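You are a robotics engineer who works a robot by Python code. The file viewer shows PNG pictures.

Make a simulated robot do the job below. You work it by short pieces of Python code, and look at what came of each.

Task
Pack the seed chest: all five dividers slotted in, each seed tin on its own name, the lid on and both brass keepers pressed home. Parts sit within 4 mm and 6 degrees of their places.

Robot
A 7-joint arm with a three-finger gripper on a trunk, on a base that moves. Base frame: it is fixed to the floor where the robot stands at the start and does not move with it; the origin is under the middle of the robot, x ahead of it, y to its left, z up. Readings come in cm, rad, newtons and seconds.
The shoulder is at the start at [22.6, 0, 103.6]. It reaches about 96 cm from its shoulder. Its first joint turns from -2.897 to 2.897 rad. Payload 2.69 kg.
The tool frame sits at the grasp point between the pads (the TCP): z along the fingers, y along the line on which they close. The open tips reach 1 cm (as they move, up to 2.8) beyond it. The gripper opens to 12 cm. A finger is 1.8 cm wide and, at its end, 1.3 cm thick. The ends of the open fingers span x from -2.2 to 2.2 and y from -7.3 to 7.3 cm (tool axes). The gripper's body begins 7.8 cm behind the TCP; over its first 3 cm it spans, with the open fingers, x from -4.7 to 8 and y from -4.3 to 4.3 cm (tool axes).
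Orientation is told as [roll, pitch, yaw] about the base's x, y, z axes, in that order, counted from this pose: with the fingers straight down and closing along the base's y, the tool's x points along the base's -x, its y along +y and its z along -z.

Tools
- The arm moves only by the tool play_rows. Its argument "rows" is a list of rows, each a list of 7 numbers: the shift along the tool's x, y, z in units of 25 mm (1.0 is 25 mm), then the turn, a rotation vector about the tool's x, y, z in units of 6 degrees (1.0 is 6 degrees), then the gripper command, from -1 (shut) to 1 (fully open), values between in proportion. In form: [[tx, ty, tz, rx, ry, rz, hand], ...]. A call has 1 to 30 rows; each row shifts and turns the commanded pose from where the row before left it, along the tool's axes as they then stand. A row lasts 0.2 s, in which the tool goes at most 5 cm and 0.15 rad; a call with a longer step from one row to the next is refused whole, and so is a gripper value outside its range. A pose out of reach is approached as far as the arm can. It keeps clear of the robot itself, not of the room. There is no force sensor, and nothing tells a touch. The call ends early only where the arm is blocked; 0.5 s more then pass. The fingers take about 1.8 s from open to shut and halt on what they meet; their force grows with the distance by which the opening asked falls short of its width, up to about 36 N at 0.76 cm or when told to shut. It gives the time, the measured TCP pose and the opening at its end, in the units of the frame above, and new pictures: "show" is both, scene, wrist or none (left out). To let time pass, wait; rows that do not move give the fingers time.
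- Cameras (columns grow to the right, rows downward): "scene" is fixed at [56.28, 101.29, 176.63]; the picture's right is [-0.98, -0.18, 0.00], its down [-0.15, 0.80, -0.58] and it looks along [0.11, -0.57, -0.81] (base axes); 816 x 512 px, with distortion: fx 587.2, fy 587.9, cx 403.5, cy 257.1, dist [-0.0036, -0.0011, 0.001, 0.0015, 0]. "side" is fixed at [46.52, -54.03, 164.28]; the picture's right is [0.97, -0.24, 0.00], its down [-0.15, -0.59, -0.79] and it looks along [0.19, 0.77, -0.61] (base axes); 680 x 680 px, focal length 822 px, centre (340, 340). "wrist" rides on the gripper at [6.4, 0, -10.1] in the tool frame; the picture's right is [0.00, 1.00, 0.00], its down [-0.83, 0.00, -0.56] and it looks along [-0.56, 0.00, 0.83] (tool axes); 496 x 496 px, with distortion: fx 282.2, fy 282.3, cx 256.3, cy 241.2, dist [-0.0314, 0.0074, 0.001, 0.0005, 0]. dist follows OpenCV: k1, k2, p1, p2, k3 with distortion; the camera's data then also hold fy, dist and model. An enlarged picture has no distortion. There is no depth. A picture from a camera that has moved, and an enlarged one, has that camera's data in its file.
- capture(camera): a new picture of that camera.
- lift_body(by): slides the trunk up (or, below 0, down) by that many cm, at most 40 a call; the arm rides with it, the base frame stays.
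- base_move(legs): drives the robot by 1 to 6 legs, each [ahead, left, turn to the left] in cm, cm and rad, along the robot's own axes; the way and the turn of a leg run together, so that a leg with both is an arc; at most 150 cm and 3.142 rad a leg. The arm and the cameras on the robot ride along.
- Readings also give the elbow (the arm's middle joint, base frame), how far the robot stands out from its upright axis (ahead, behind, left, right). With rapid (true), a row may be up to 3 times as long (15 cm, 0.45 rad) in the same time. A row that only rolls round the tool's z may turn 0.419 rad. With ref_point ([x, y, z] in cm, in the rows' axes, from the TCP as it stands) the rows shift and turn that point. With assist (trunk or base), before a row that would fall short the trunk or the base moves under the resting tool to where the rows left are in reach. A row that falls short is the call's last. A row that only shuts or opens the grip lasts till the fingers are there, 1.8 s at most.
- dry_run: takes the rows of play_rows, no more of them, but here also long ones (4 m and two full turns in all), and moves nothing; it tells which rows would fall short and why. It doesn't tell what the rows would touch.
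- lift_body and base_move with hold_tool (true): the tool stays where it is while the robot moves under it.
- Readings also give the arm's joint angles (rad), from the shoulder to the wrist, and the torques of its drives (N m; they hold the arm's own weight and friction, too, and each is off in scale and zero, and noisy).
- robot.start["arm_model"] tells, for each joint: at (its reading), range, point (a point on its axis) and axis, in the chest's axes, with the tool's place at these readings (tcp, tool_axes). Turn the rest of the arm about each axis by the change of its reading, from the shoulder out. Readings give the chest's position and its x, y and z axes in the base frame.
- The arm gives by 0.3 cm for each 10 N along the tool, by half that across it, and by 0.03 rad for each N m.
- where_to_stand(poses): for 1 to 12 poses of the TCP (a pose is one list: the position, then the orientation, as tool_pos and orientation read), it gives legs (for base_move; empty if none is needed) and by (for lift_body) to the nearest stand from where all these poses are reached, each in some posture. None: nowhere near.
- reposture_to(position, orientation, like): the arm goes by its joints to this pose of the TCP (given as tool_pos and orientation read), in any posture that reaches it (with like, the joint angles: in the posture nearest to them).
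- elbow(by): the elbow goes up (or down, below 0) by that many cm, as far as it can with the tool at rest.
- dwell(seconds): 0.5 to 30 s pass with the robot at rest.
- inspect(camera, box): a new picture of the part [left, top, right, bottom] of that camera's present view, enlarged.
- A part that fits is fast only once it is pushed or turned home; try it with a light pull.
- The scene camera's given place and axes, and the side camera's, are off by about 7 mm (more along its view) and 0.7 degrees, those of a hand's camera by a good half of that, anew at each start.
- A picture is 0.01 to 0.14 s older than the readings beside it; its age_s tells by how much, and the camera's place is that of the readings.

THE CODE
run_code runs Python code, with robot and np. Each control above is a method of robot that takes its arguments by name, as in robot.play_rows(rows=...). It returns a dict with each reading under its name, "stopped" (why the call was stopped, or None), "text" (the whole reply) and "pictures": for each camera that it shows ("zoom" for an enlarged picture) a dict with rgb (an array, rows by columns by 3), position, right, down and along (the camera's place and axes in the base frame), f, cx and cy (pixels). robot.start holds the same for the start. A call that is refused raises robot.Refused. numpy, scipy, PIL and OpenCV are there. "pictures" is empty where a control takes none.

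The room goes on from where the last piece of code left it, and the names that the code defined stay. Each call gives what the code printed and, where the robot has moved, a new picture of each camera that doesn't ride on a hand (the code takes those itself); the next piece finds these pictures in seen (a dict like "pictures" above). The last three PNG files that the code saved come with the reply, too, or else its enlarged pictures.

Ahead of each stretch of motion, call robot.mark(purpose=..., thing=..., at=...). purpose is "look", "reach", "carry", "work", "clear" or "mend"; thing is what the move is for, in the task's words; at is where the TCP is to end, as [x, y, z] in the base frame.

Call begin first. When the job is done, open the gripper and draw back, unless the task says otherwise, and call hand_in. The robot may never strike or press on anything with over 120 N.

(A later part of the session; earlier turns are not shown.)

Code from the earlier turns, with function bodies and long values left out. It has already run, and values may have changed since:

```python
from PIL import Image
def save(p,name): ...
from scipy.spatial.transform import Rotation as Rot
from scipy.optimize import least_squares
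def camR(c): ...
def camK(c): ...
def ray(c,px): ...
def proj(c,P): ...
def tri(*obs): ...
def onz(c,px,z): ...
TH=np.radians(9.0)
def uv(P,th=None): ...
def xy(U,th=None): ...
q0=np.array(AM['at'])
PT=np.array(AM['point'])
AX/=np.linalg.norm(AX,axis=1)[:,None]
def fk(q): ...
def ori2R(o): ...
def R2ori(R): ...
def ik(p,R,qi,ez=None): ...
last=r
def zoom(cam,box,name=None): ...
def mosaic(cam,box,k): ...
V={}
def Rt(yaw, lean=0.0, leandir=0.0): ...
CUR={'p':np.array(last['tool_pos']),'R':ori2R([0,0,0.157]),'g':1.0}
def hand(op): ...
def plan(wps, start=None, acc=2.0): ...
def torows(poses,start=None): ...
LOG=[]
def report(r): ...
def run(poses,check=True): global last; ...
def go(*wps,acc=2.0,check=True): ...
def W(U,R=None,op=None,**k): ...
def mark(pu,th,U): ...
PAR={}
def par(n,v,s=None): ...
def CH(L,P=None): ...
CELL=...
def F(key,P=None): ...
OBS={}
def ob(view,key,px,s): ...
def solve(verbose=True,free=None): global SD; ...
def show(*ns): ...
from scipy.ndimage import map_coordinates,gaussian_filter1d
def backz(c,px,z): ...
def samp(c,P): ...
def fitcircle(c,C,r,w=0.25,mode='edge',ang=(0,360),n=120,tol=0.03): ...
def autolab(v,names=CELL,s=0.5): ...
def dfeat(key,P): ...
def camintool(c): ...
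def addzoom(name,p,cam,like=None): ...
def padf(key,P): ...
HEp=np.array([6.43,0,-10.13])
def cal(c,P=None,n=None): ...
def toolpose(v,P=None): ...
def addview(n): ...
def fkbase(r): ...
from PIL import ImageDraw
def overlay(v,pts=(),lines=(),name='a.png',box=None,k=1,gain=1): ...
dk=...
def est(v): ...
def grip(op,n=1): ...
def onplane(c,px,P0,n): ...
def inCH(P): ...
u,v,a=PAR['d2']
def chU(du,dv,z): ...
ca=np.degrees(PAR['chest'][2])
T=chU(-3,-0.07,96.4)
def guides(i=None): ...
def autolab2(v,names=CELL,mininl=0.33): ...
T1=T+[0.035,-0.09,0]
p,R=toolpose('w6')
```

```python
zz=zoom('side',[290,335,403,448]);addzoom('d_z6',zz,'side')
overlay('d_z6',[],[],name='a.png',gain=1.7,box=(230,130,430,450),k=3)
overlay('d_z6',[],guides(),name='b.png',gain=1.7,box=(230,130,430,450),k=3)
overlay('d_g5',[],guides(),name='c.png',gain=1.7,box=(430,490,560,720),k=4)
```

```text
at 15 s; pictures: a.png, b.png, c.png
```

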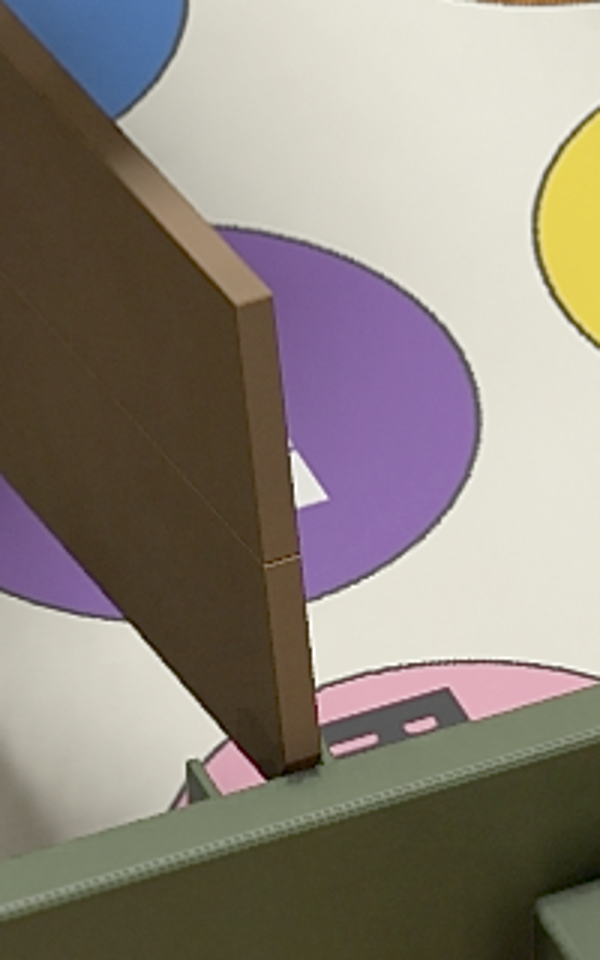

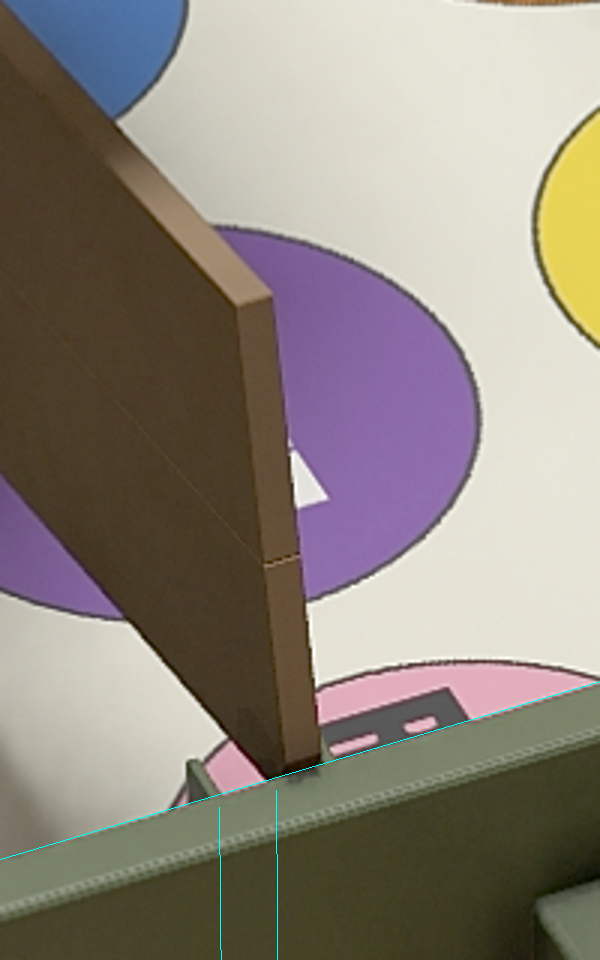

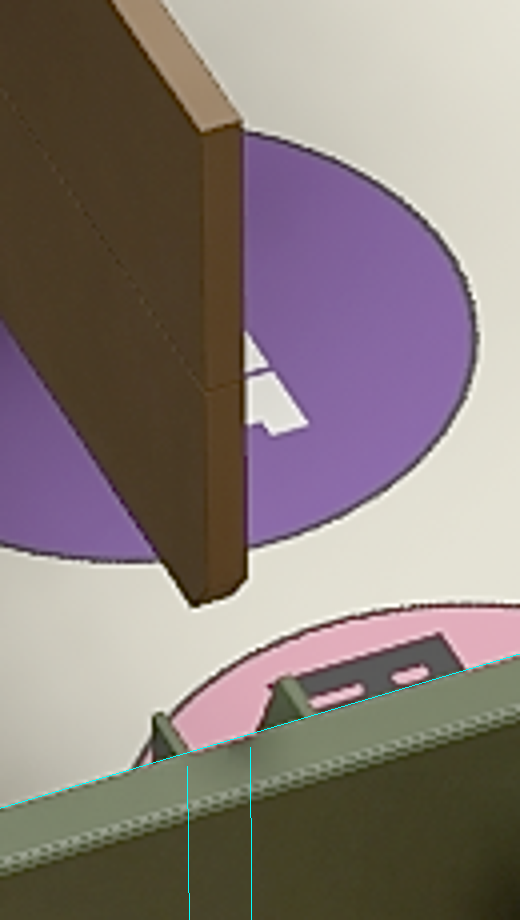

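```python
p,R=toolpose('w6');n=R[:,1];P0=p+R@[0,-0.02,0]
A=onplane(cal('d_z6'),(230+256/3,130+300/3),P0,n);print('-v top (side, tool plane)',inCH(A),R.T@(A-p))
B,e=tri((cal('d_g6'),(186,139)),(cal('w6'),(256,1073)));print('+v top',inCH(B),R.T@(B-p),e,np.linalg.norm(A-B))
A2,e=tri((cal('d_g6'),(403,380)),(cal('w6'),(262,218)));print('slot',inCH(A2),R.T@(A2-p),e)
Ab=onz(cal('d_z6'),(230+303/3,130+762/3),PAR['zf'][0]+4.6);print('-v bottom',inCH(Ab))
print('d_g5 top -v on z',inCH(onz(cal('d_g5'),(430+222/4,490+127/4),PAR['zf'][0]+9.727)))
for px in [(430+160/4,490+714/4),(430+287/4,490+679/4)]: print('guide tops',inCH(onplane(cal('d_g5'),px,CH([0,-11.5,0]),xy([0,1,0]))))
for px in [(430+226/4,490+582/4),(430+213/4,490+600/4)]: print('chamfer',inCH(onplane(cal('d_g5'),px,CH([-3.07,0,0]),xy([1,0,0]))))
# how the arm tracks: joints' FK against commands
for c_,tp,o,q,tau,op in LOG:
    pf,Rf=fkbase({'joint angles':q,'chest position':[24.84,29.6,103.63],'chest axes':[[0.9877,0.1562,0],[-0.1562,0.9877,0],[0,0,1]]})
    print(uv(pf-np.array(tp)),uv(np.degrees(Rot.from_matrix(Rf@ori2R(o).T).as_rotvec())),'| fk-cmd',uv(pf-c_['p']),uv(np.degrees(Rot.from_matrix(Rf@c_['R'].T).as_rotvec())))
```

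```text
-v top (side, tool plane) [ -2.863 -11.437   8.676] [11.344 -0.02  -1.841]
+v top [-2.985 11.807  4.29 ] [-11.922  -0.003   2.431] 0.022149450310390728 23.654229973237413
slot [-2.91  -5.846  7.516] [ 5.747  0.003 -0.708] 0.04174874823498278
-v bottom [ -2.766 -12.022   4.6  ]
d_g5 top -v on z [ -3.079 -11.857   9.727]
guide tops [ -3.415 -11.487   4.417]
guide tops [ -2.479 -11.491   4.398]
chamfer [ -3.115 -11.938   5.853]
chamfer [ -3.114 -11.712   5.512]
[0.068 0.076 0.003] [ 0.068  0.008 -0.04 ] | fk-cmd [-0.083  0.188  0.043] [ 0.011 -0.222 -0.032]
[-0.049  0.078  0.026] [-0.014  0.101 -0.078] | fk-cmd [-0.244  0.281  0.126] [-0.019  0.215  0.008]
[0.062 0.027 0.008] [ 0.    -0.03   0.006] | fk-cmd [ 0.174  0.011 -0.152] [0.052 0.087 0.094]
[0.058 0.073 0.018] [0.097 0.031 0.006] | fk-cmd [ 0.149  0.051 -0.152] [0.149 0.148 0.094]
[0.04  0.215 0.121] [-0.058  0.041 -0.029] | fk-cmd [-0.029  0.223  0.161] [ 0.    -0.073 -0.078]
[ 0.114 -0.006  0.051] [0.154 0.085 0.054] | fk-cmd [0.187 0.115 1.501] [-0.184 -0.548  0.093]
at 15 s; pictures: none, as the robot has not moved
```

```python
def crops(items,name,h=25,k=8,gain=1.6,cols=4):
    ims=[]
    for v,P in items:
        c=cal(v);x,y=(proj(c,P)[0] if len(P)==3 else P);x0,y0=int(round(x))-h,int(round(y))-h
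        im=Image.fromarray(np.clip(255*(c['rgb']/255.)**(1/gain),0,255).astype(np.uint8)).crop((x0,y0,x0+2*h,y0+2*h)).resize((2*h*k,2*h*k),Image.BICUBIC);d=ImageDraw.Draw(im)
        X,Y=(x-x0+.5)*k,(y-y0+.5)*k
        for s in(-1,1): d.line([X+s*4,Y,X+s*14,Y],fill=(255,0,0));d.line([X,Y+s*4,X,Y+s*14],fill=(255,0,0))
        d.text((3,3),'%s (%.1f,%.1f) x%d'%(v,x,y,k),fill=(0,255,255));ims.append(im)
    w=2*h*k;cols=min(cols,len(ims));o=Image.new('RGB',(w*cols,w*((len(ims)+cols-1)//cols)))
    for i,im in enumerate(ims): o.paste(im,(w*(i%cols),w*(i//cols)))
    o.save(name)
p,R=toolpose('w5');Ep=p+R@[-11.94,-0.02,0.9];Em=p+R@[11.8,-0.02,0.9]
crops([('s_g5',Ep),('d_g5',Ep),('w5',Ep),('d_g5',Em),('w5',p+R@[5.93,-0.02,0.9]),('s_g5',CH([-3,12,4.513])),('d_g5',CH([-3,-12,4.513])),('w5',CH([-3.7,12,4.513]))],'a.png',h=22,k=7)
```

```text
at 15 s; pictures: a.png
```

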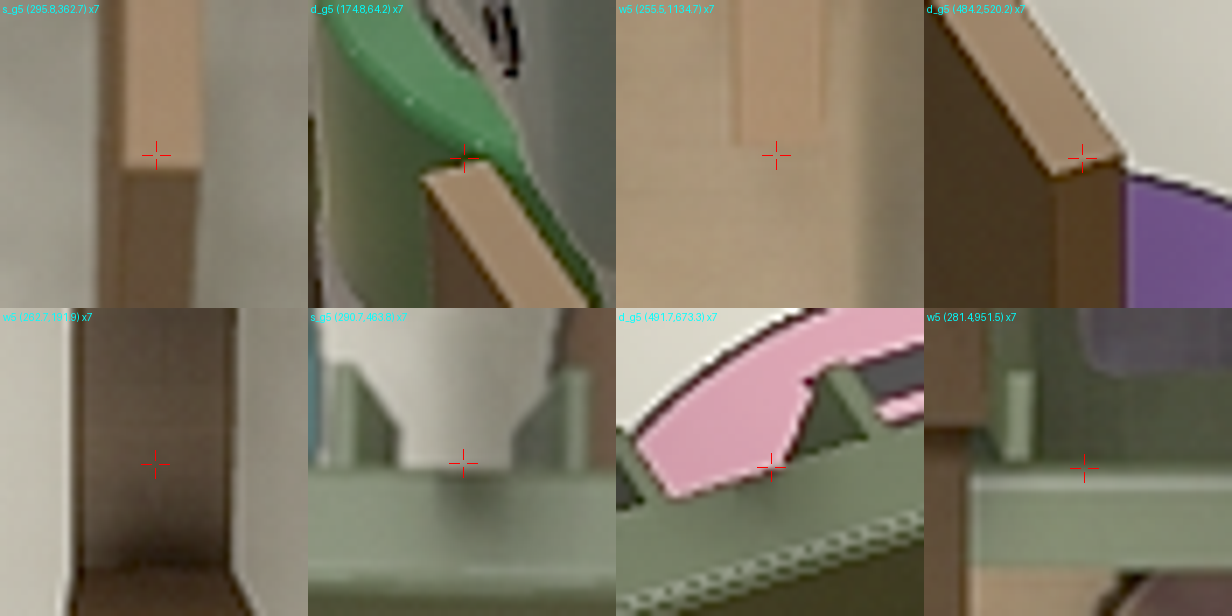

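```python
def inhand(B,phi,Lh):
    phi=np.radians(phi);ex=np.array([-np.cos(phi),0,np.sin(phi)]);ez=np.array([-np.sin(phi),0,-np.cos(phi)])
    return np.array(B,float)-Lh*ex,np.stack([ex,[0,1,0],ez],1)
def RCH(): return Rot.from_rotvec([0,0,TH+PAR['chest'][2]]).as_matrix()
def toolfor(H,yaw,tilt,lh,at,roll=0):
    # divider point (l,h) is to be at chest coordinates 'at'; its ex points along yaw (deg, chest), the +ex end low by tilt
    Rd=RCH()@Rot.from_euler('ZYX',[yaw,tilt,roll],degrees=True).as_matrix();o=CH(at)-Rd@[lh[0],0,lh[1]]
    R=Rd@H[1].T;return dict(p=o-R@H[0],R=R)
def divpts(H,p,R,Lh,hh=4.27):
    o=p+R@H[0];Rd=R@H[1]
    for l in(Lh,-Lh): print(' end %+.1f top'%l,inCH(o+Rd@[l,0,0]),'bottom',inCH(o+Rd@[l,0,-hh]))
H=inhand([-11.922,-0.01,2.431],10.5,11.87);divpts(H,*toolpose('w6'),11.87)
CUR['p']=CUR['p']+xy([-0.03,0.02,0.06])
A=toolfor(H,90,3,(11.87,-4.27),(-3,11.86,4.51+0.35-1.24));divpts(H,A['p'],A['R'],11.87);print(uv(A['p']),uv(CUR['p']))
robot.mark(purpose='mend',thing='long divider',at=[float(x) for x in A['p']])
go(dict(p=CUR['p']+[0,0,1.85],v=1.2,r=0),dict(A,v=0.7),acc=1.0)
def wshot(n,box=(170,0,335,440),labs=True):
    V[n]=mosaic('wrist',list(box),3);addview(n)
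    if labs: autolab2(n);solve(False,free=['v_'+n])
    est(n)
wshot('w7');p,R=toolpose('w7');divpts(H,p,R,11.87)
V['d_g7']=mosaic('side',[265,275,378,440],6);V['s_g7']=mosaic('scene',[380,240,480,325],6)
o=p+R@H[0];Rd=R@H[1];Ep=o+Rd@[11.87,0,0];Em=o+Rd@[-11.87,0,0]
crops([('s_g7',Ep),('d_g7',Ep),('w7',Ep),('d_g7',Em)],'a.png',h=22,k=7);overlay('d_g7',[],[],name='b.png',gain=1.5)
```

```text
end +11.9 top [-2.978 11.807  4.291] bottom [-2.929 11.009  0.096]
 end -11.9 top [ -2.873 -11.513   8.731] bottom [ -2.823 -12.312   4.536]
 end +11.9 top [-3.    12.083  7.884] bottom [-3.   11.86  3.62]
 end -11.9 top [ -3.    -11.624   9.127] bottom [ -3.    -11.847   4.862]
[69.403 27.368 94.618] [69.407 27.283 91.16 ]
t 16.3 uvz [69.433 27.284 94.54 ] err [ 0.03  -0.084 -0.078] rot err deg [-0.167  0.113 -0.02 ] open 0.32 stopped None 
  q [-1.237, 1.864, 1.203, 2.37, 1.15, 1.726, 0.375] tau [0.19, 16.86, -9.24, -3.92, 0.11, 0.29, 0.13] elbow [ 53.346  56.379 114.83 ] trunk [-61.3, 0.0]
w7 [('BEET', 0.74), ('PEPPER', 0.53), ('LEEK', 0.75)]
est err vs cmd [ 0.023 -0.253 -0.   ] [-0.098  0.053  0.055]
 end +11.9 top [-2.991 11.829  7.863] bottom [-2.994 11.598  3.6  ]
 end -11.9 top [ -2.967 -11.876   9.146] bottom [ -2.971 -12.107   4.882]
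at 16 s; pictures: scene, side, a.png, b.png
```

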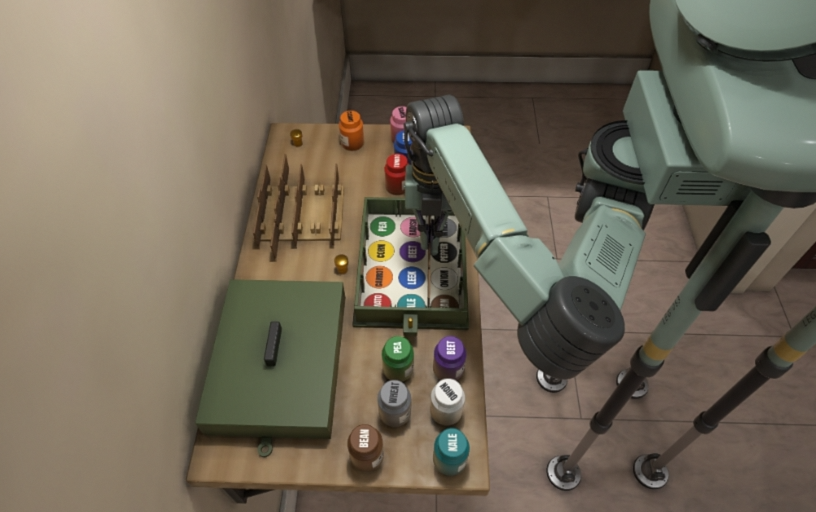

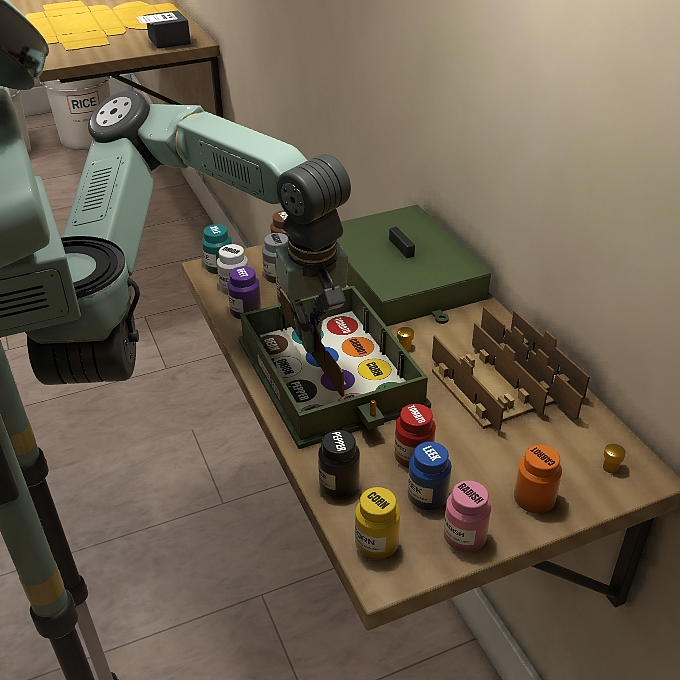

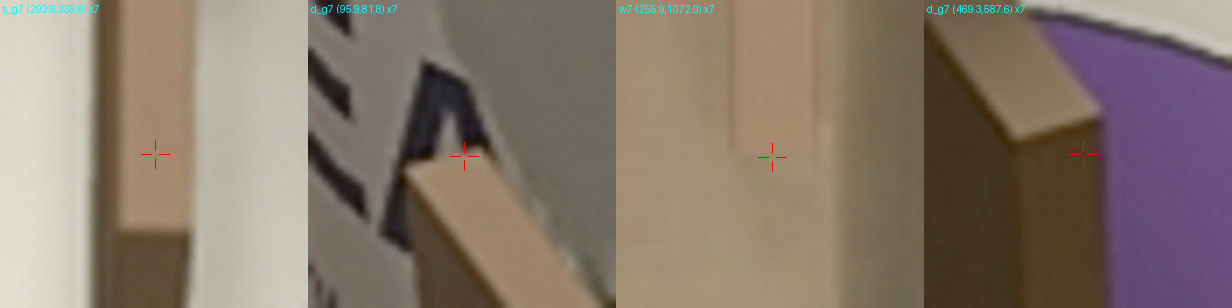

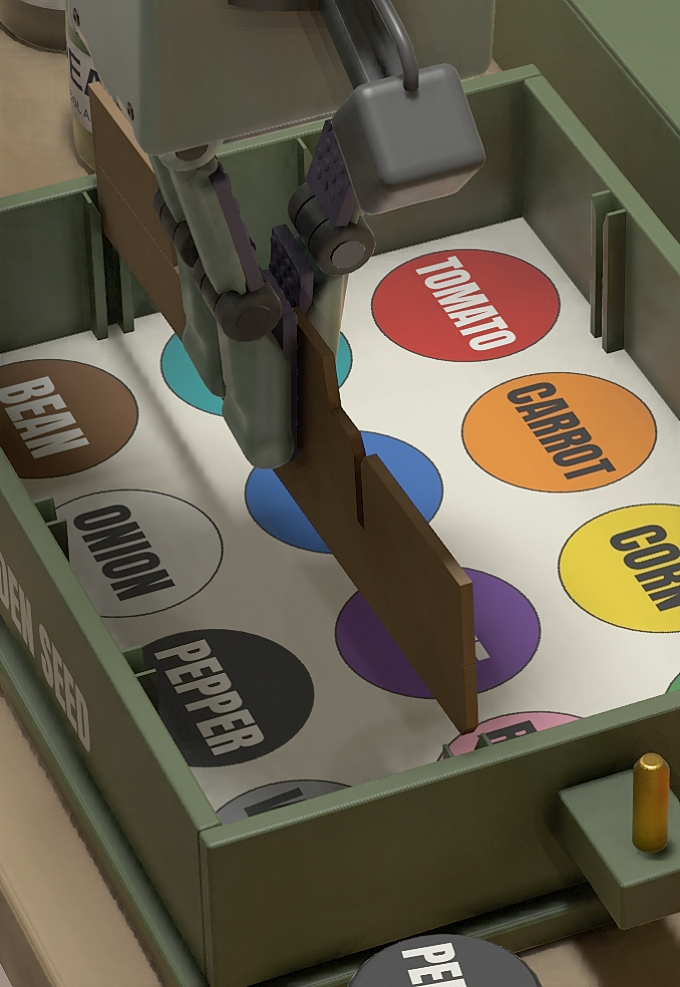

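```python
def labshift(v,names=CELL,mininl=0.45):
    c=cal(v);out={}
    for k in names:
        C0=F(('lab',k));n=120
        a=np.radians(np.linspace(0,360,n,endpoint=False))+TH;rr=np.linspace(2.1,2.95,141)
        P=C0+np.stack([np.cos(a),np.sin(a),0*a],1)[:,None,:]*rr[None,:,None];S=samp(c,P);I=np.log(np.nan_to_num(S,nan=0)+12)
        s=gaussian_filter1d(I,2,axis=1,order=1).sum(2);j=s.argmax(1);ok=(j>1)&(j<139)&(s.max(1)>0.08)&np.isfinite(S).all((1,2))&(S[:,-1].min(1)>40)
        if ok.sum()<n*mininl: continue
        Q=P[np.arange(n),j][ok][:,:2];o=least_squares(lambda x:np.linalg.norm(Q-x,axis=1)-2.515,C0[:2],loss='cauchy',f_scale=.05);o=least_squares(lambda x:np.linalg.norm(Q-x,axis=1)-2.515,o.x,loss='cauchy',f_scale=.015);inl=(np.abs(o.fun)<.035).sum()/n
        if inl>mininl: out[k]=uv([*(o.x-C0[:2]),0])[:2]
    print(v,{k:x.round(2).tolist() for k,x in out.items()});return out
for v in('s_g5','d_g5','d_g6','s_g7','d_g7'): labshift(v)
```

```text
s_g5 {'CORN': [-0.01, -0.01], 'BEET': [-0.0, 0.0], 'PEPPER': [-0.01, 0.01], 'CARROT': [0.0, 0.0], 'LEEK': [0.0, 0.01], 'ONION': [-0.0, 0.01], 'KALE': [0.01, 0.0]}
d_g5 {'CORN': [-0.01, 0.01], 'BEET': [0.0, -0.0], 'PEPPER': [0.02, -0.0], 'CARROT': [-0.01, 0.0], 'LEEK': [-0.0, -0.0], 'ONION': [0.01, -0.01], 'TOMATO': [-0.01, -0.0], 'KALE': [-0.0, -0.0], 'BEAN': [0.01, -0.01]}
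d_g6 {'CORN': [-0.01, 0.0], 'BEET': [0.0, -0.0], 'PEPPER': [0.01, -0.01], 'CARROT': [-0.01, 0.0], 'LEEK': [-0.0, -0.01], 'ONION': [0.01, -0.01], 'TOMATO': [-0.01, -0.0], 'BEAN': [0.01, -0.01]}
s_g7 {'BEET': [-0.0, 0.0], 'PEPPER': [-0.01, 0.0], 'CARROT': [-0.0, -0.0], 'LEEK': [0.0, 0.0], 'ONION': [0.0, 0.01], 'KALE': [0.01, 0.0]}
d_g7 {'CORN': [-0.01, 0.01], 'BEET': [-0.0, -0.0], 'PEPPER': [0.01, -0.01], 'CARROT': [-0.01, -0.0], 'LEEK': [-0.0, -0.01], 'ONION': [0.01, -0.01], 'TOMATO': [-0.01, 0.0], 'BEAN': [0.0, -0.01]}
at 16 s; pictures: none, as the robot has not moved
```

```python
Ep,e=tri((cal('s_g7'),(293.8,346.4)),(cal('d_g7'),(93.3,82.6)));print('+v top',inCH(Ep),e)
o_,v_=ray(cal('d_g7'),(465.4,583.8));ts=np.linspace(90,130,4001);Q=o_+ts[:,None]*v_;d=np.linalg.norm(Q-Ep,axis=1);i=np.argmin(np.abs(d-23.74)+(ts>120)*99);Em=Q[i];print('-v top',inCH(Em))
print('wrist pred',proj(cal('w7'),Ep),'seen (256,1071.3)');print(PAR['v_w7'],{k:OBS[k][0] for k in OBS if k[0]=='w7'})
print('tool est',uv(toolpose('w7')[0]),'reading',uv(V['w7']['tool'][0]),'from cam',uv(V['w7']['position']-V['w7']['tp'][1]@HEp),'fk',uv(fkbase(last)[0]),'cmd',uv(CUR['p']))
overlay('w7',[F(('lab',k)) for k in CELL]+[F(('pin',1))],guides(),name='a.png',gain=1.4)
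Ep5,e=tri((cal('s_g5'),(296.6,364.6)),(cal('d_g5'),(173.8,66.0)));print(inCH(Ep5),e)
```

```text
+v top [-2.99  12.068  7.69 ] 0.007753202623704493
-v top [ -2.953 -11.632   9.063]
wrist pred [[ 255.833 1069.631]] seen (256,1071.3)
[ 0.034 -0.102 -0.006 -0.001 -0.     0.   ] {('w7', ('lab', 'BEET')): array([105.961, 313.627]), ('w7', ('lab', 'PEPPER')): array([414.369, 315.933]), ('w7', ('lab', 'LEEK')): array([133.968, 580.647])}
tool est [69.426 27.115 94.618] reading [69.433 27.284 94.54 ] from cam [69.384 27.157 94.709] fk [69.412 27.178 94.472] cmd [69.403 27.368 94.618]
[-3.019 11.975  9.681] 0.0034717877707899185
at 16 s; pictures: a.png
```

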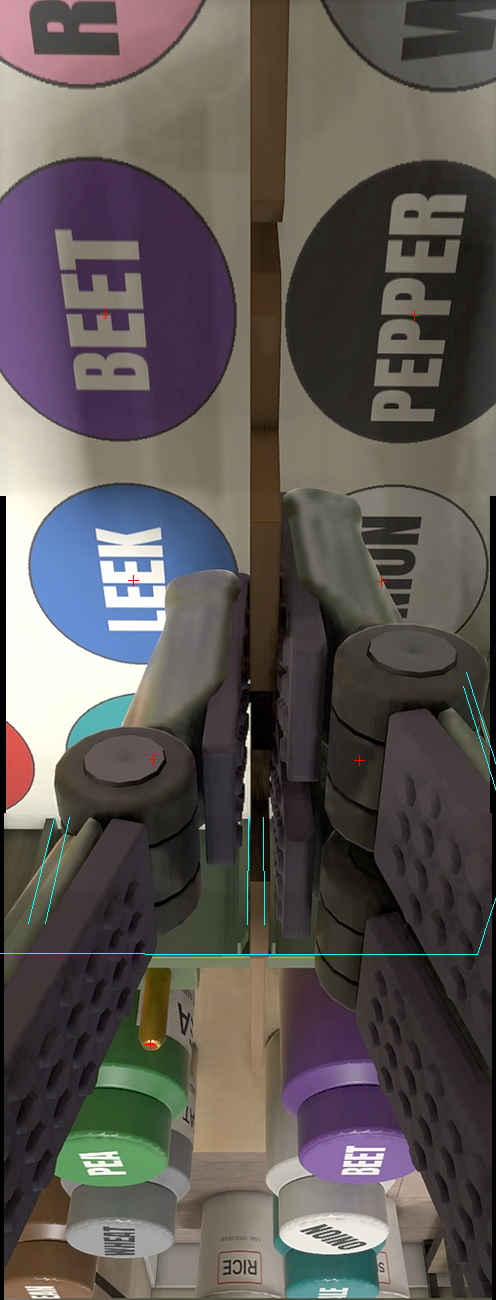

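```python
def Hfrom(Ep,Em,p,R,Lh):
    ex=(Ep-Em)/np.linalg.norm(Ep-Em);ey=R[:,1]-ex*(R[:,1]@ex);ey/=np.linalg.norm(ey);Rd=np.stack([ex,ey,np.cross(ex,ey)],1)
    return R.T@(Ep-Lh*ex-p),R.T@Rd
Hc=Hfrom(Ep,Em,CUR['p'],CUR['R'],11.87);divpts(Hc,CUR['p'],CUR['R'],11.87)
A1=toolfor(Hc,90,2.8,(11.87,-3.2),(-3.0,11.97,4.51));A2=toolfor(Hc,90,0,(11.87,-3.2),(-3.0,11.97,4.51))
divpts(Hc,A1['p'],A1['R'],11.87);divpts(Hc,A2['p'],A2['R'],11.87)
robot.mark(purpose='carry',thing='long divider',at=[float(x) for x in A2['p']-[0,0,3.45]])
go(dict(A1,v=0.3,r=0),dict(A2,v=0.3),acc=1.0)
V['d_g8']=mosaic('side',[265,275,378,440],6);V['s_g8']=mosaic('scene',[380,240,480,325],6)
def ends(H,Lh,p=None,R=None):
    p=CUR['p'] if p is None else p;R=CUR['R'] if R is None else R
    o=p+R@H[0];Rd=R@H[1];return o+Rd@[Lh,0,0],o+Rd@[-Lh,0,0]
Ep,Em=ends(Hc,11.87)
crops([('s_g8',Ep),('d_g8',Ep),('d_g8',Em)],'a.png',h=22,k=7);overlay('d_g8',[],[],name='b.png',gain=1.5)
```

```text
end +11.9 top [-2.99  12.068  7.69 ] bottom [-2.99  11.821  3.427]
 end -11.9 top [ -2.953 -11.632   9.063] bottom [ -2.953 -11.879   4.801]
 end +11.9 top [-3.    12.126  7.706] bottom [-3.    11.918  3.441]
 end -11.9 top [ -3.    -11.585   8.866] bottom [ -3.    -11.794   4.601]
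 end +11.9 top [-3.   11.97  7.71] bottom [-3.   11.97  3.44]
 end -11.9 top [ -3.   -11.77   7.71] bottom [ -3.   -11.77   3.44]
t 17.5 uvz [69.374 27.101 93.91 ] err [-0.001 -0.128 -0.025] rot err deg [0.126 0.001 0.226] open 0.32 stopped None 
  q [-1.204, 1.895, 1.234, 2.382, 1.171, 1.733, 0.34] tau [-0.03, 17.79, -9.33, -3.81, 0.31, 0.79, 0.11] elbow [ 54.328  55.606 116.01 ] trunk [-61.3, 0.0]
at 18 s; pictures: scene, side, a.png, b.png
```

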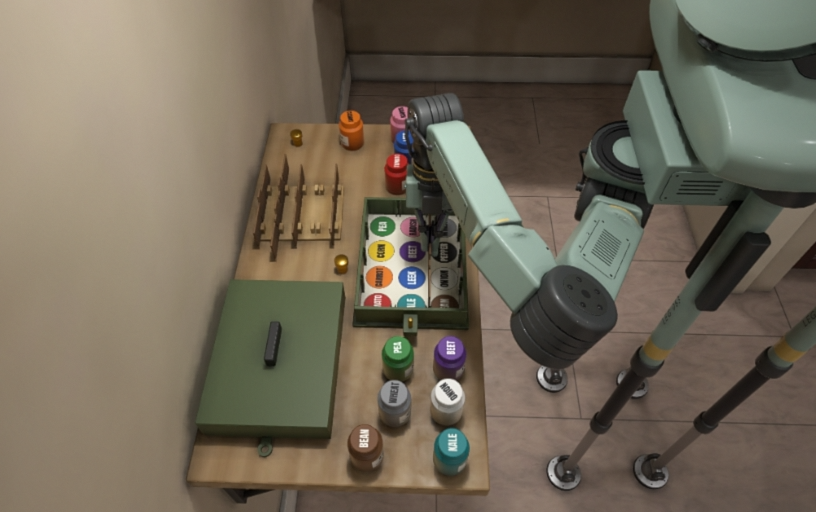

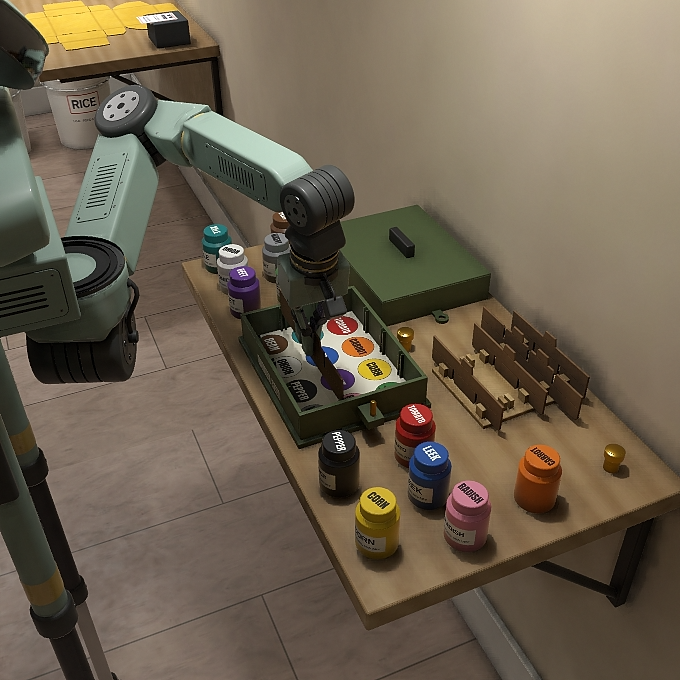

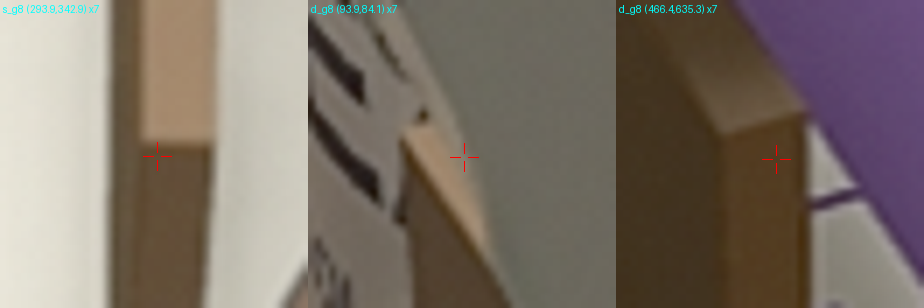

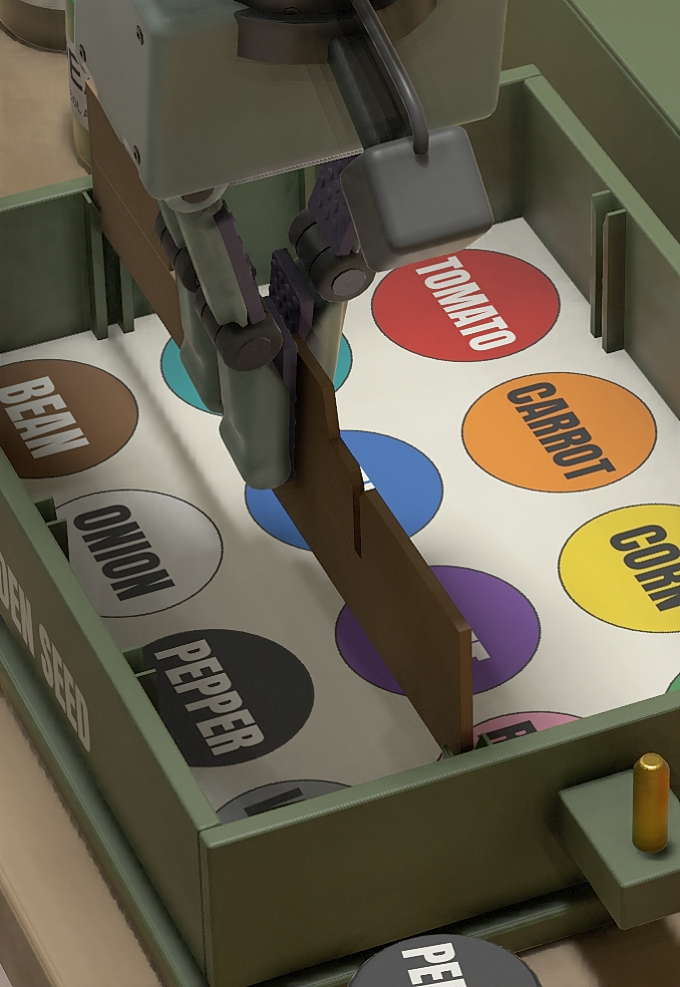

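```python
P1=CUR['p']+xy([0.04,-0.11,0])
go(dict(p=P1-[0,0,0.5],v=0.8,r=0),dict(p=P1-[0,0,3.58],v=1.0),acc=1.0)
V['d_g9']=mosaic('side',[265,275,378,440],6);V['s_g9']=mosaic('scene',[380,240,480,325],6)
Ep,Em=[CH([-3,s*11.87,4.27]) for s in(1,-1)]
crops([('s_g9',Ep),('d_g9',Ep),('d_g9',Em)],'a.png',h=30,k=6);overlay('d_g9',[],[CH([[-3.15,-11,0],[-3.15,11,0]])],name='b.png',gain=1.5)
```

```text
t 18.8 uvz [69.522 27.078 90.47 ] err [ 0.107 -0.042  0.115] rot err deg [0.126 0.057 0.18 ] open 0.32 stopped None 
  q [-1.189, 1.862, 1.335, 2.416, 1.262, 1.684, 0.319] tau [0.81, 15.8, -8.08, -3.43, 0.72, -0.53, 0.08] elbow [ 55.215  55.901 114.98 ] trunk [-61.3, 0.0]
at 19 s; pictures: scene, side, a.png, b.png
```

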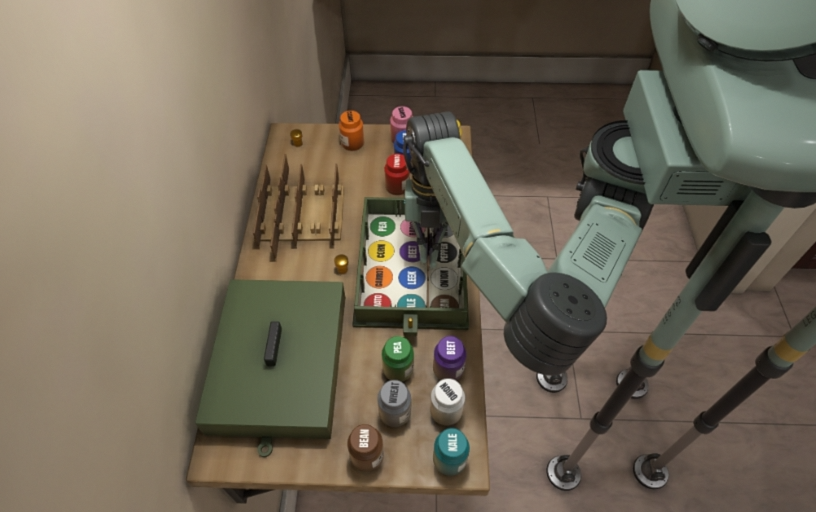

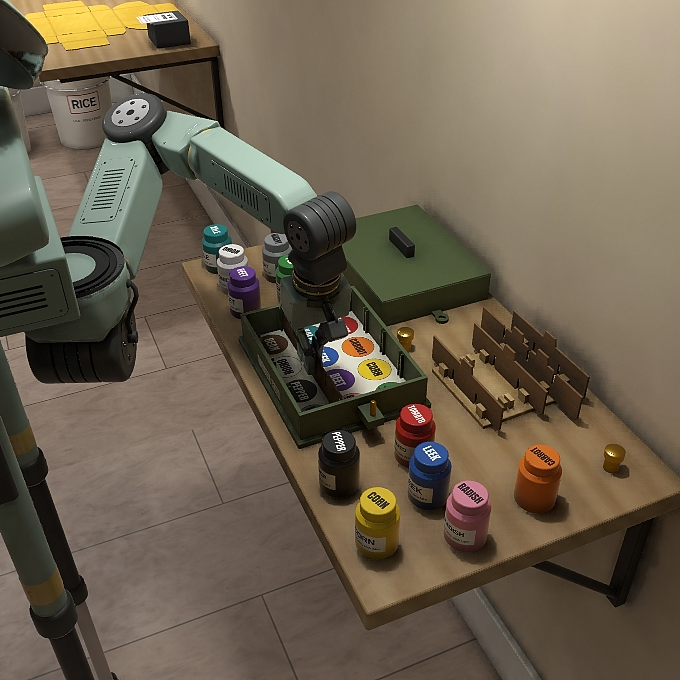

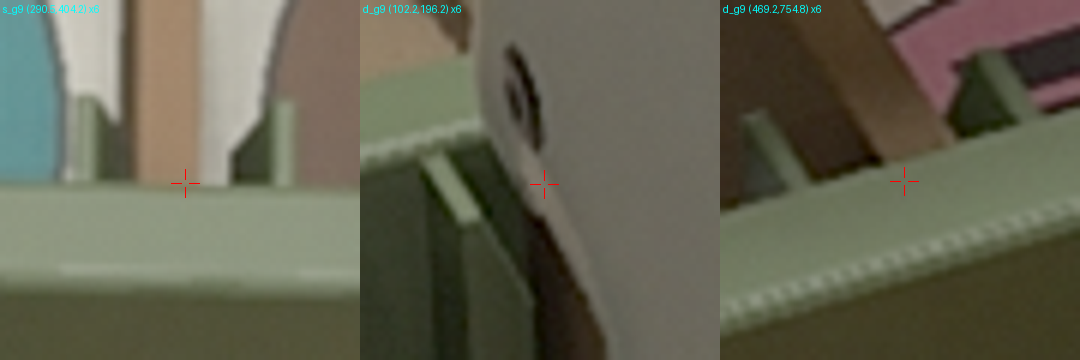

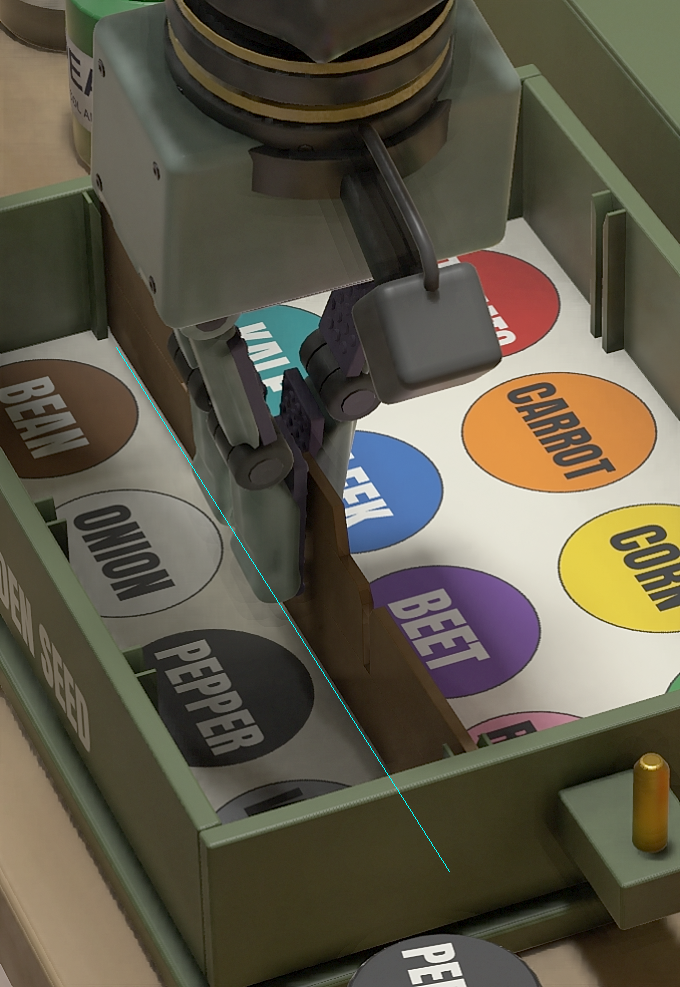

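```python
c=cal('s_rack')
for px in[(188,109),(120,375),(60,640),(5,878)]: print('table back edge',uv(onz(c,px,84.95)))
c=cal('d_all')
for px in[(950,30),(1450,500),(1740,778)]: print('side back edge',uv(onz(c,px,84.95)))
c=cal('w1')
for px in[(175,754),(400,754),(830,754)]: print('wrist back edge',uv(onz(c,px,84.95)))
print('table corner',uv(tri((cal('s_rack'),(188,109)),(cal('w1'),(175,754)))[0]))
def joints(q):
    R=np.eye(3);t=np.zeros(3);out=[]
    for i in range(7):
        out.append((R@PT[i]+t,R@AX[i]));Ri=Rot.from_rotvec(AX[i]*(q[i]-q0[i])).as_matrix();t=t+R@(PT[i]-Ri@PT[i]);R=R@Ri
    A=Rot.from_rotvec([0,0,0.1568]).as_matrix();return [(np.array([24.84,29.6,103.63])+A@p,A@a) for p,a in out]
pw,aw=joints(V['w3']['q'])[5];print('wrist',uv(pw),uv(aw))
c=cal('s_g3')
for px in[(138,226),(150,222),(162,190)]:
    o,v_=ray(c,px);t=np.linalg.lstsq(np.c_[aw,-v_],o-pw,rcond=None)[0];print(px,t[0],uv(pw+aw*t[0]-pw))
for px in[(133,120),(131,208),(143,262),(196,480),(218,600)]: print(px,[uv(onz(c,px,z)-pw).round(1) for z in(pw[2]+2,pw[2],pw[2]-4)])
qq,e=ik(Rot.from_rotvec([0,0,-0.1568]).apply(xy([98.85,15,91])-[24.84,29.6,103.63]),ori2R([0,0,np.radians(92.4)]),np.array(V['w4']['q']),ez=7);print(qq,[uv(x) for x in joints(qq)[5]])
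```

```text
table back edge [105.78  -11.915  84.95 ]
table back edge [105.9     2.238  84.95 ]
table back edge [105.743  14.704  84.95 ]
table back edge [105.652  24.739  84.95 ]
side back edge [105.102  35.162  84.95 ]
side back edge [105.666   8.425  84.95 ]
side back edge [105.791  -4.098  84.95 ]
wrist back edge [105.634 -12.067  84.95 ]
wrist back edge [105.61    3.877  84.95 ]
wrist back edge [105.563  34.492  84.95 ]
table corner [105.847 -12.108  84.795]
wrist [ 91.514  14.994 121.166] [ 0.836  0.549 -0.003]
(138, 226) 4.513382493559975 [ 3.771  2.48  -0.015]
(150, 222) 4.125854860976668 [ 3.447  2.267 -0.014]
(162, 190) 3.4171886293086278 [ 2.855  1.878 -0.011]
(133, 120) [array([ 4.1, -0.2,  2. ]), array([ 5. , -3.1,  0. ]), array([ 6.8, -8.8, -4. ])]
(131, 208) [array([3.4, 4. , 2. ]), array([4.3, 1.3, 0. ]), array([ 6. , -4.1, -4. ])]
(143, 262) [array([2.6, 6.5, 2. ]), array([3.4, 3.9, 0. ]), array([ 5.2, -1.3, -4. ])]
(196, 480) [array([-0.4, 15.7,  2. ]), array([ 0.3, 13.5,  0. ]), array([ 1.8,  8.9, -4. ])]
(218, 600) [array([-1.8, 20.3,  2. ]), array([-1.1, 18.2,  0. ]), array([ 0.3, 14. , -4. ])]
[-0.491  1.762  1.527  1.302  1.397  1.663  0.706] [array([ 98.854,  14.997, 114.54 ]), array([ 0.733,  0.68 , -0.   ])]
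at 19 s; pictures: none, as the robot has not moved
```

```python
U=uv(CUR['p']);mark('clear','long divider',U+[0,0,6])
grip(2.2)
u,v,a=PAR['d4'];mark('reach','second long divider',(u,v,91.05))
go(W(U+[0,-0.4,6.5],op=2.4,v=3.5,r=2),W((u-1.5,v+0.3,98),Rt(90+np.degrees(a)),r=2),W((u,v,95.0),v=2.5))
wshot('w10',labs=False);overlay('w10',[F(k) for k in dk],name='a.png',gain=1.4)
V['d_g10']=mosaic('side',[250,280,415,440],5);overlay('d_g10',[CH([-3,s*11.87,4.27]) for s in(1,-1)]+[CH([-3,o*2.99+s*1.05,5.61]) for s in(1,-1) for o in(1,-1)],[CH([[-3.15,-11,0],[-3.15,11,0]])],name='b.png',gain=1.5)
```

```text
t 19.6 uvz [69.725 27.147 90.11 ] err [ 0.31   0.027 -0.245] rot err deg [0.012 0.056 0.008] open 2.19 stopped None 
  q [-1.187, 1.861, 1.344, 2.416, 1.269, 1.681, 0.318] tau [0.17, 17.64, -9.82, -2.86, 0.17, 0.27, 0.08] elbow [ 55.42   55.858 114.72 ] trunk [-61.3, 0.0]
t 22.6 uvz [99.063 14.785 94.88 ] err [ 0.202 -0.227 -0.12 ] rot err deg [ 0.107  0.176 -0.102] open 2.38 stopped None 
  q [-0.466, 1.834, 1.522, 1.241, 1.335, 1.703, 0.733] tau [-0.14, 31.66, -11.65, -2.21, 0.12, -0.03, 0.09] elbow [ 71.946  37.527 113.13 ] trunk [-61.3, 0.0]
est err vs cmd [ 0.227 -0.294 -0.055] [ 0.082  0.166 -0.1  ]
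at 23 s; pictures: scene, side, a.png, b.png
```

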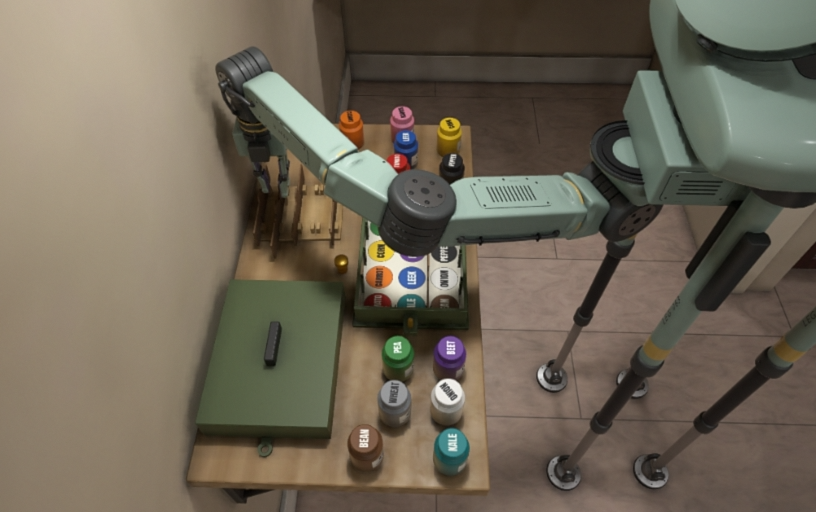

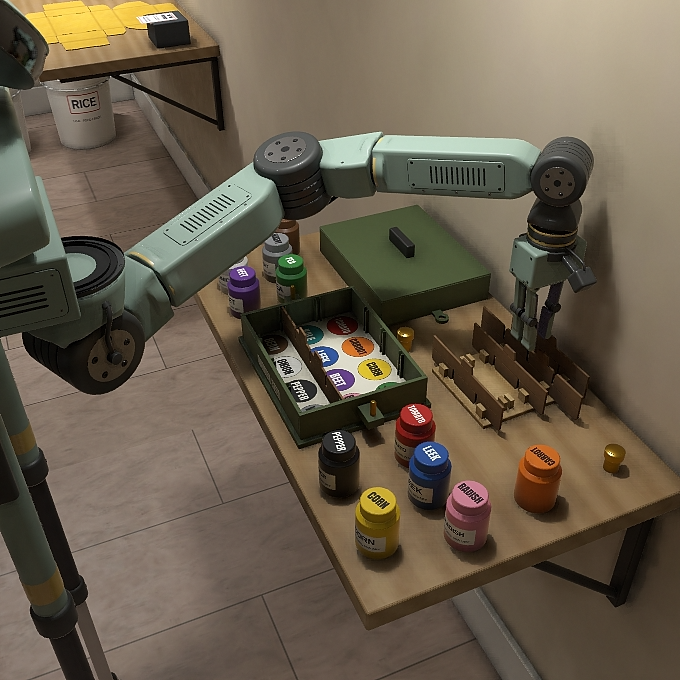

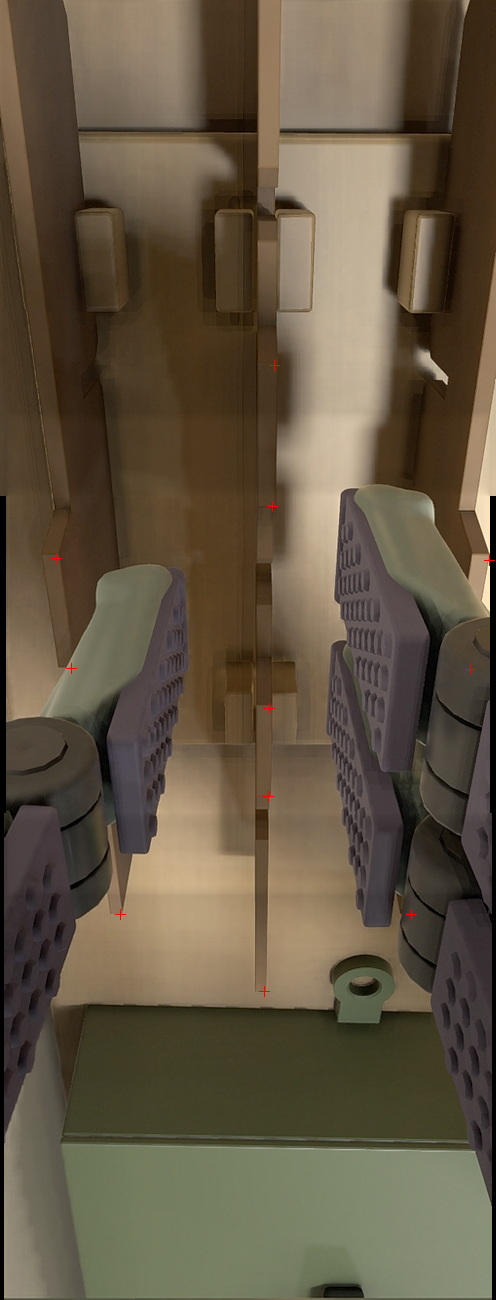

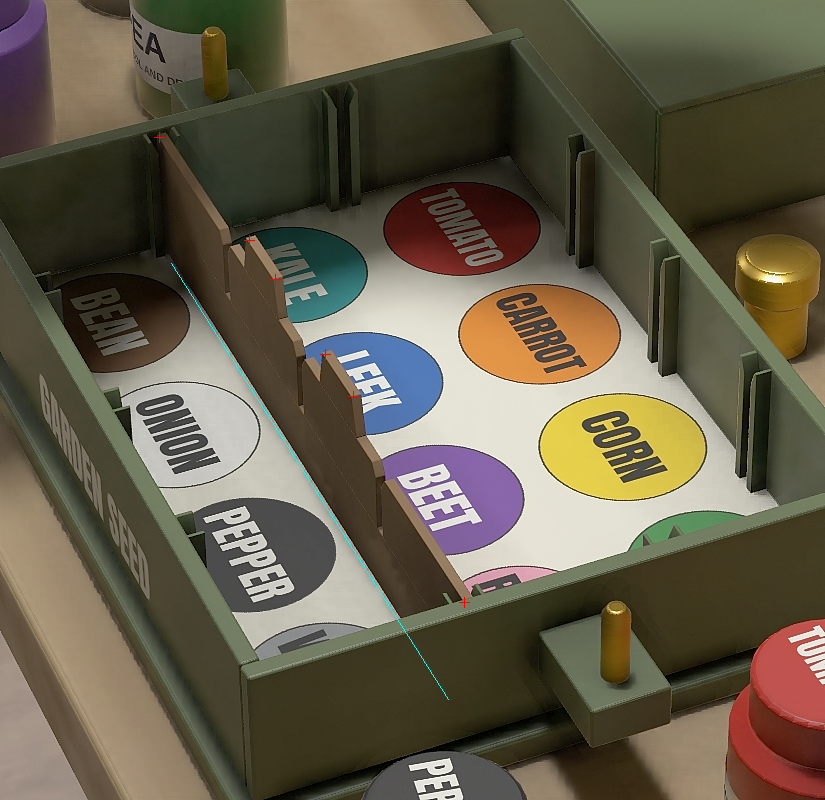

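```python
for k,p in {('de',4,1):(260.5,991),('de',5,1):(116,914),('dt',5,0,-1):(52,558),('dt',4,1,-1):(264,708),('dt',4,1,1):(263,797),('dt',3,0,-1):(484,560)}.items(): ob('w10',k,p,1.2)
solve(False,free=['v_w10']);est('w10')
def sync(v,g=1.0,gr=0.0):
    p,R=toolpose(v);CUR['p']=CUR['p']+g*(p-CUR['p']);CUR['R']=Rot.from_rotvec(gr*Rot.from_matrix(R@CUR['R'].T).as_rotvec()).as_matrix()@CUR['R']
sync('w10',0.8)
u,v,a=PAR['d4']
go(W((u,v,93.5),op=2.0,v=2,r=0),W((u,v,90.85),op=1.6,v=2));grip(0)
wshot('w11',labs=False);overlay('w11',[F(k) for k in dk],name='a.png',gain=1.4)
```

```text
est err vs cmd [ 0.138 -0.3   -0.049] [ 0.092  0.179 -0.026]
t 24.2 uvz [98.699 15.177 90.79 ] err [-0.161  0.164 -0.06 ] rot err deg [0.162 0.236 0.013] open 1.6 stopped None 
  q [-0.494, 1.784, 1.557, 1.302, 1.37, 1.644, 0.714] tau [0.32, 30.83, -11.96, -1.89, 0.11, 0.03, 0.12] elbow [ 71.523  39.012 111.16 ] trunk [-61.3, 0.0]
t 25.2 uvz [98.699 15.177 90.78 ] err [-0.161  0.164 -0.07 ] rot err deg [0.162 0.236 0.013] open 0.3 stopped None 
  q [-0.494, 1.784, 1.557, 1.302, 1.37, 1.644, 0.712] tau [0.29, 31.06, -12.4, -2.29, 0.11, 0.04, 0.09] elbow [ 71.523  39.012 111.16 ] trunk [-61.3, 0.0]
est err vs cmd [-0.082  0.16  -0.009] [ 0.191  0.119 -0.123]
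at 25 s; pictures: scene, side, a.png
```

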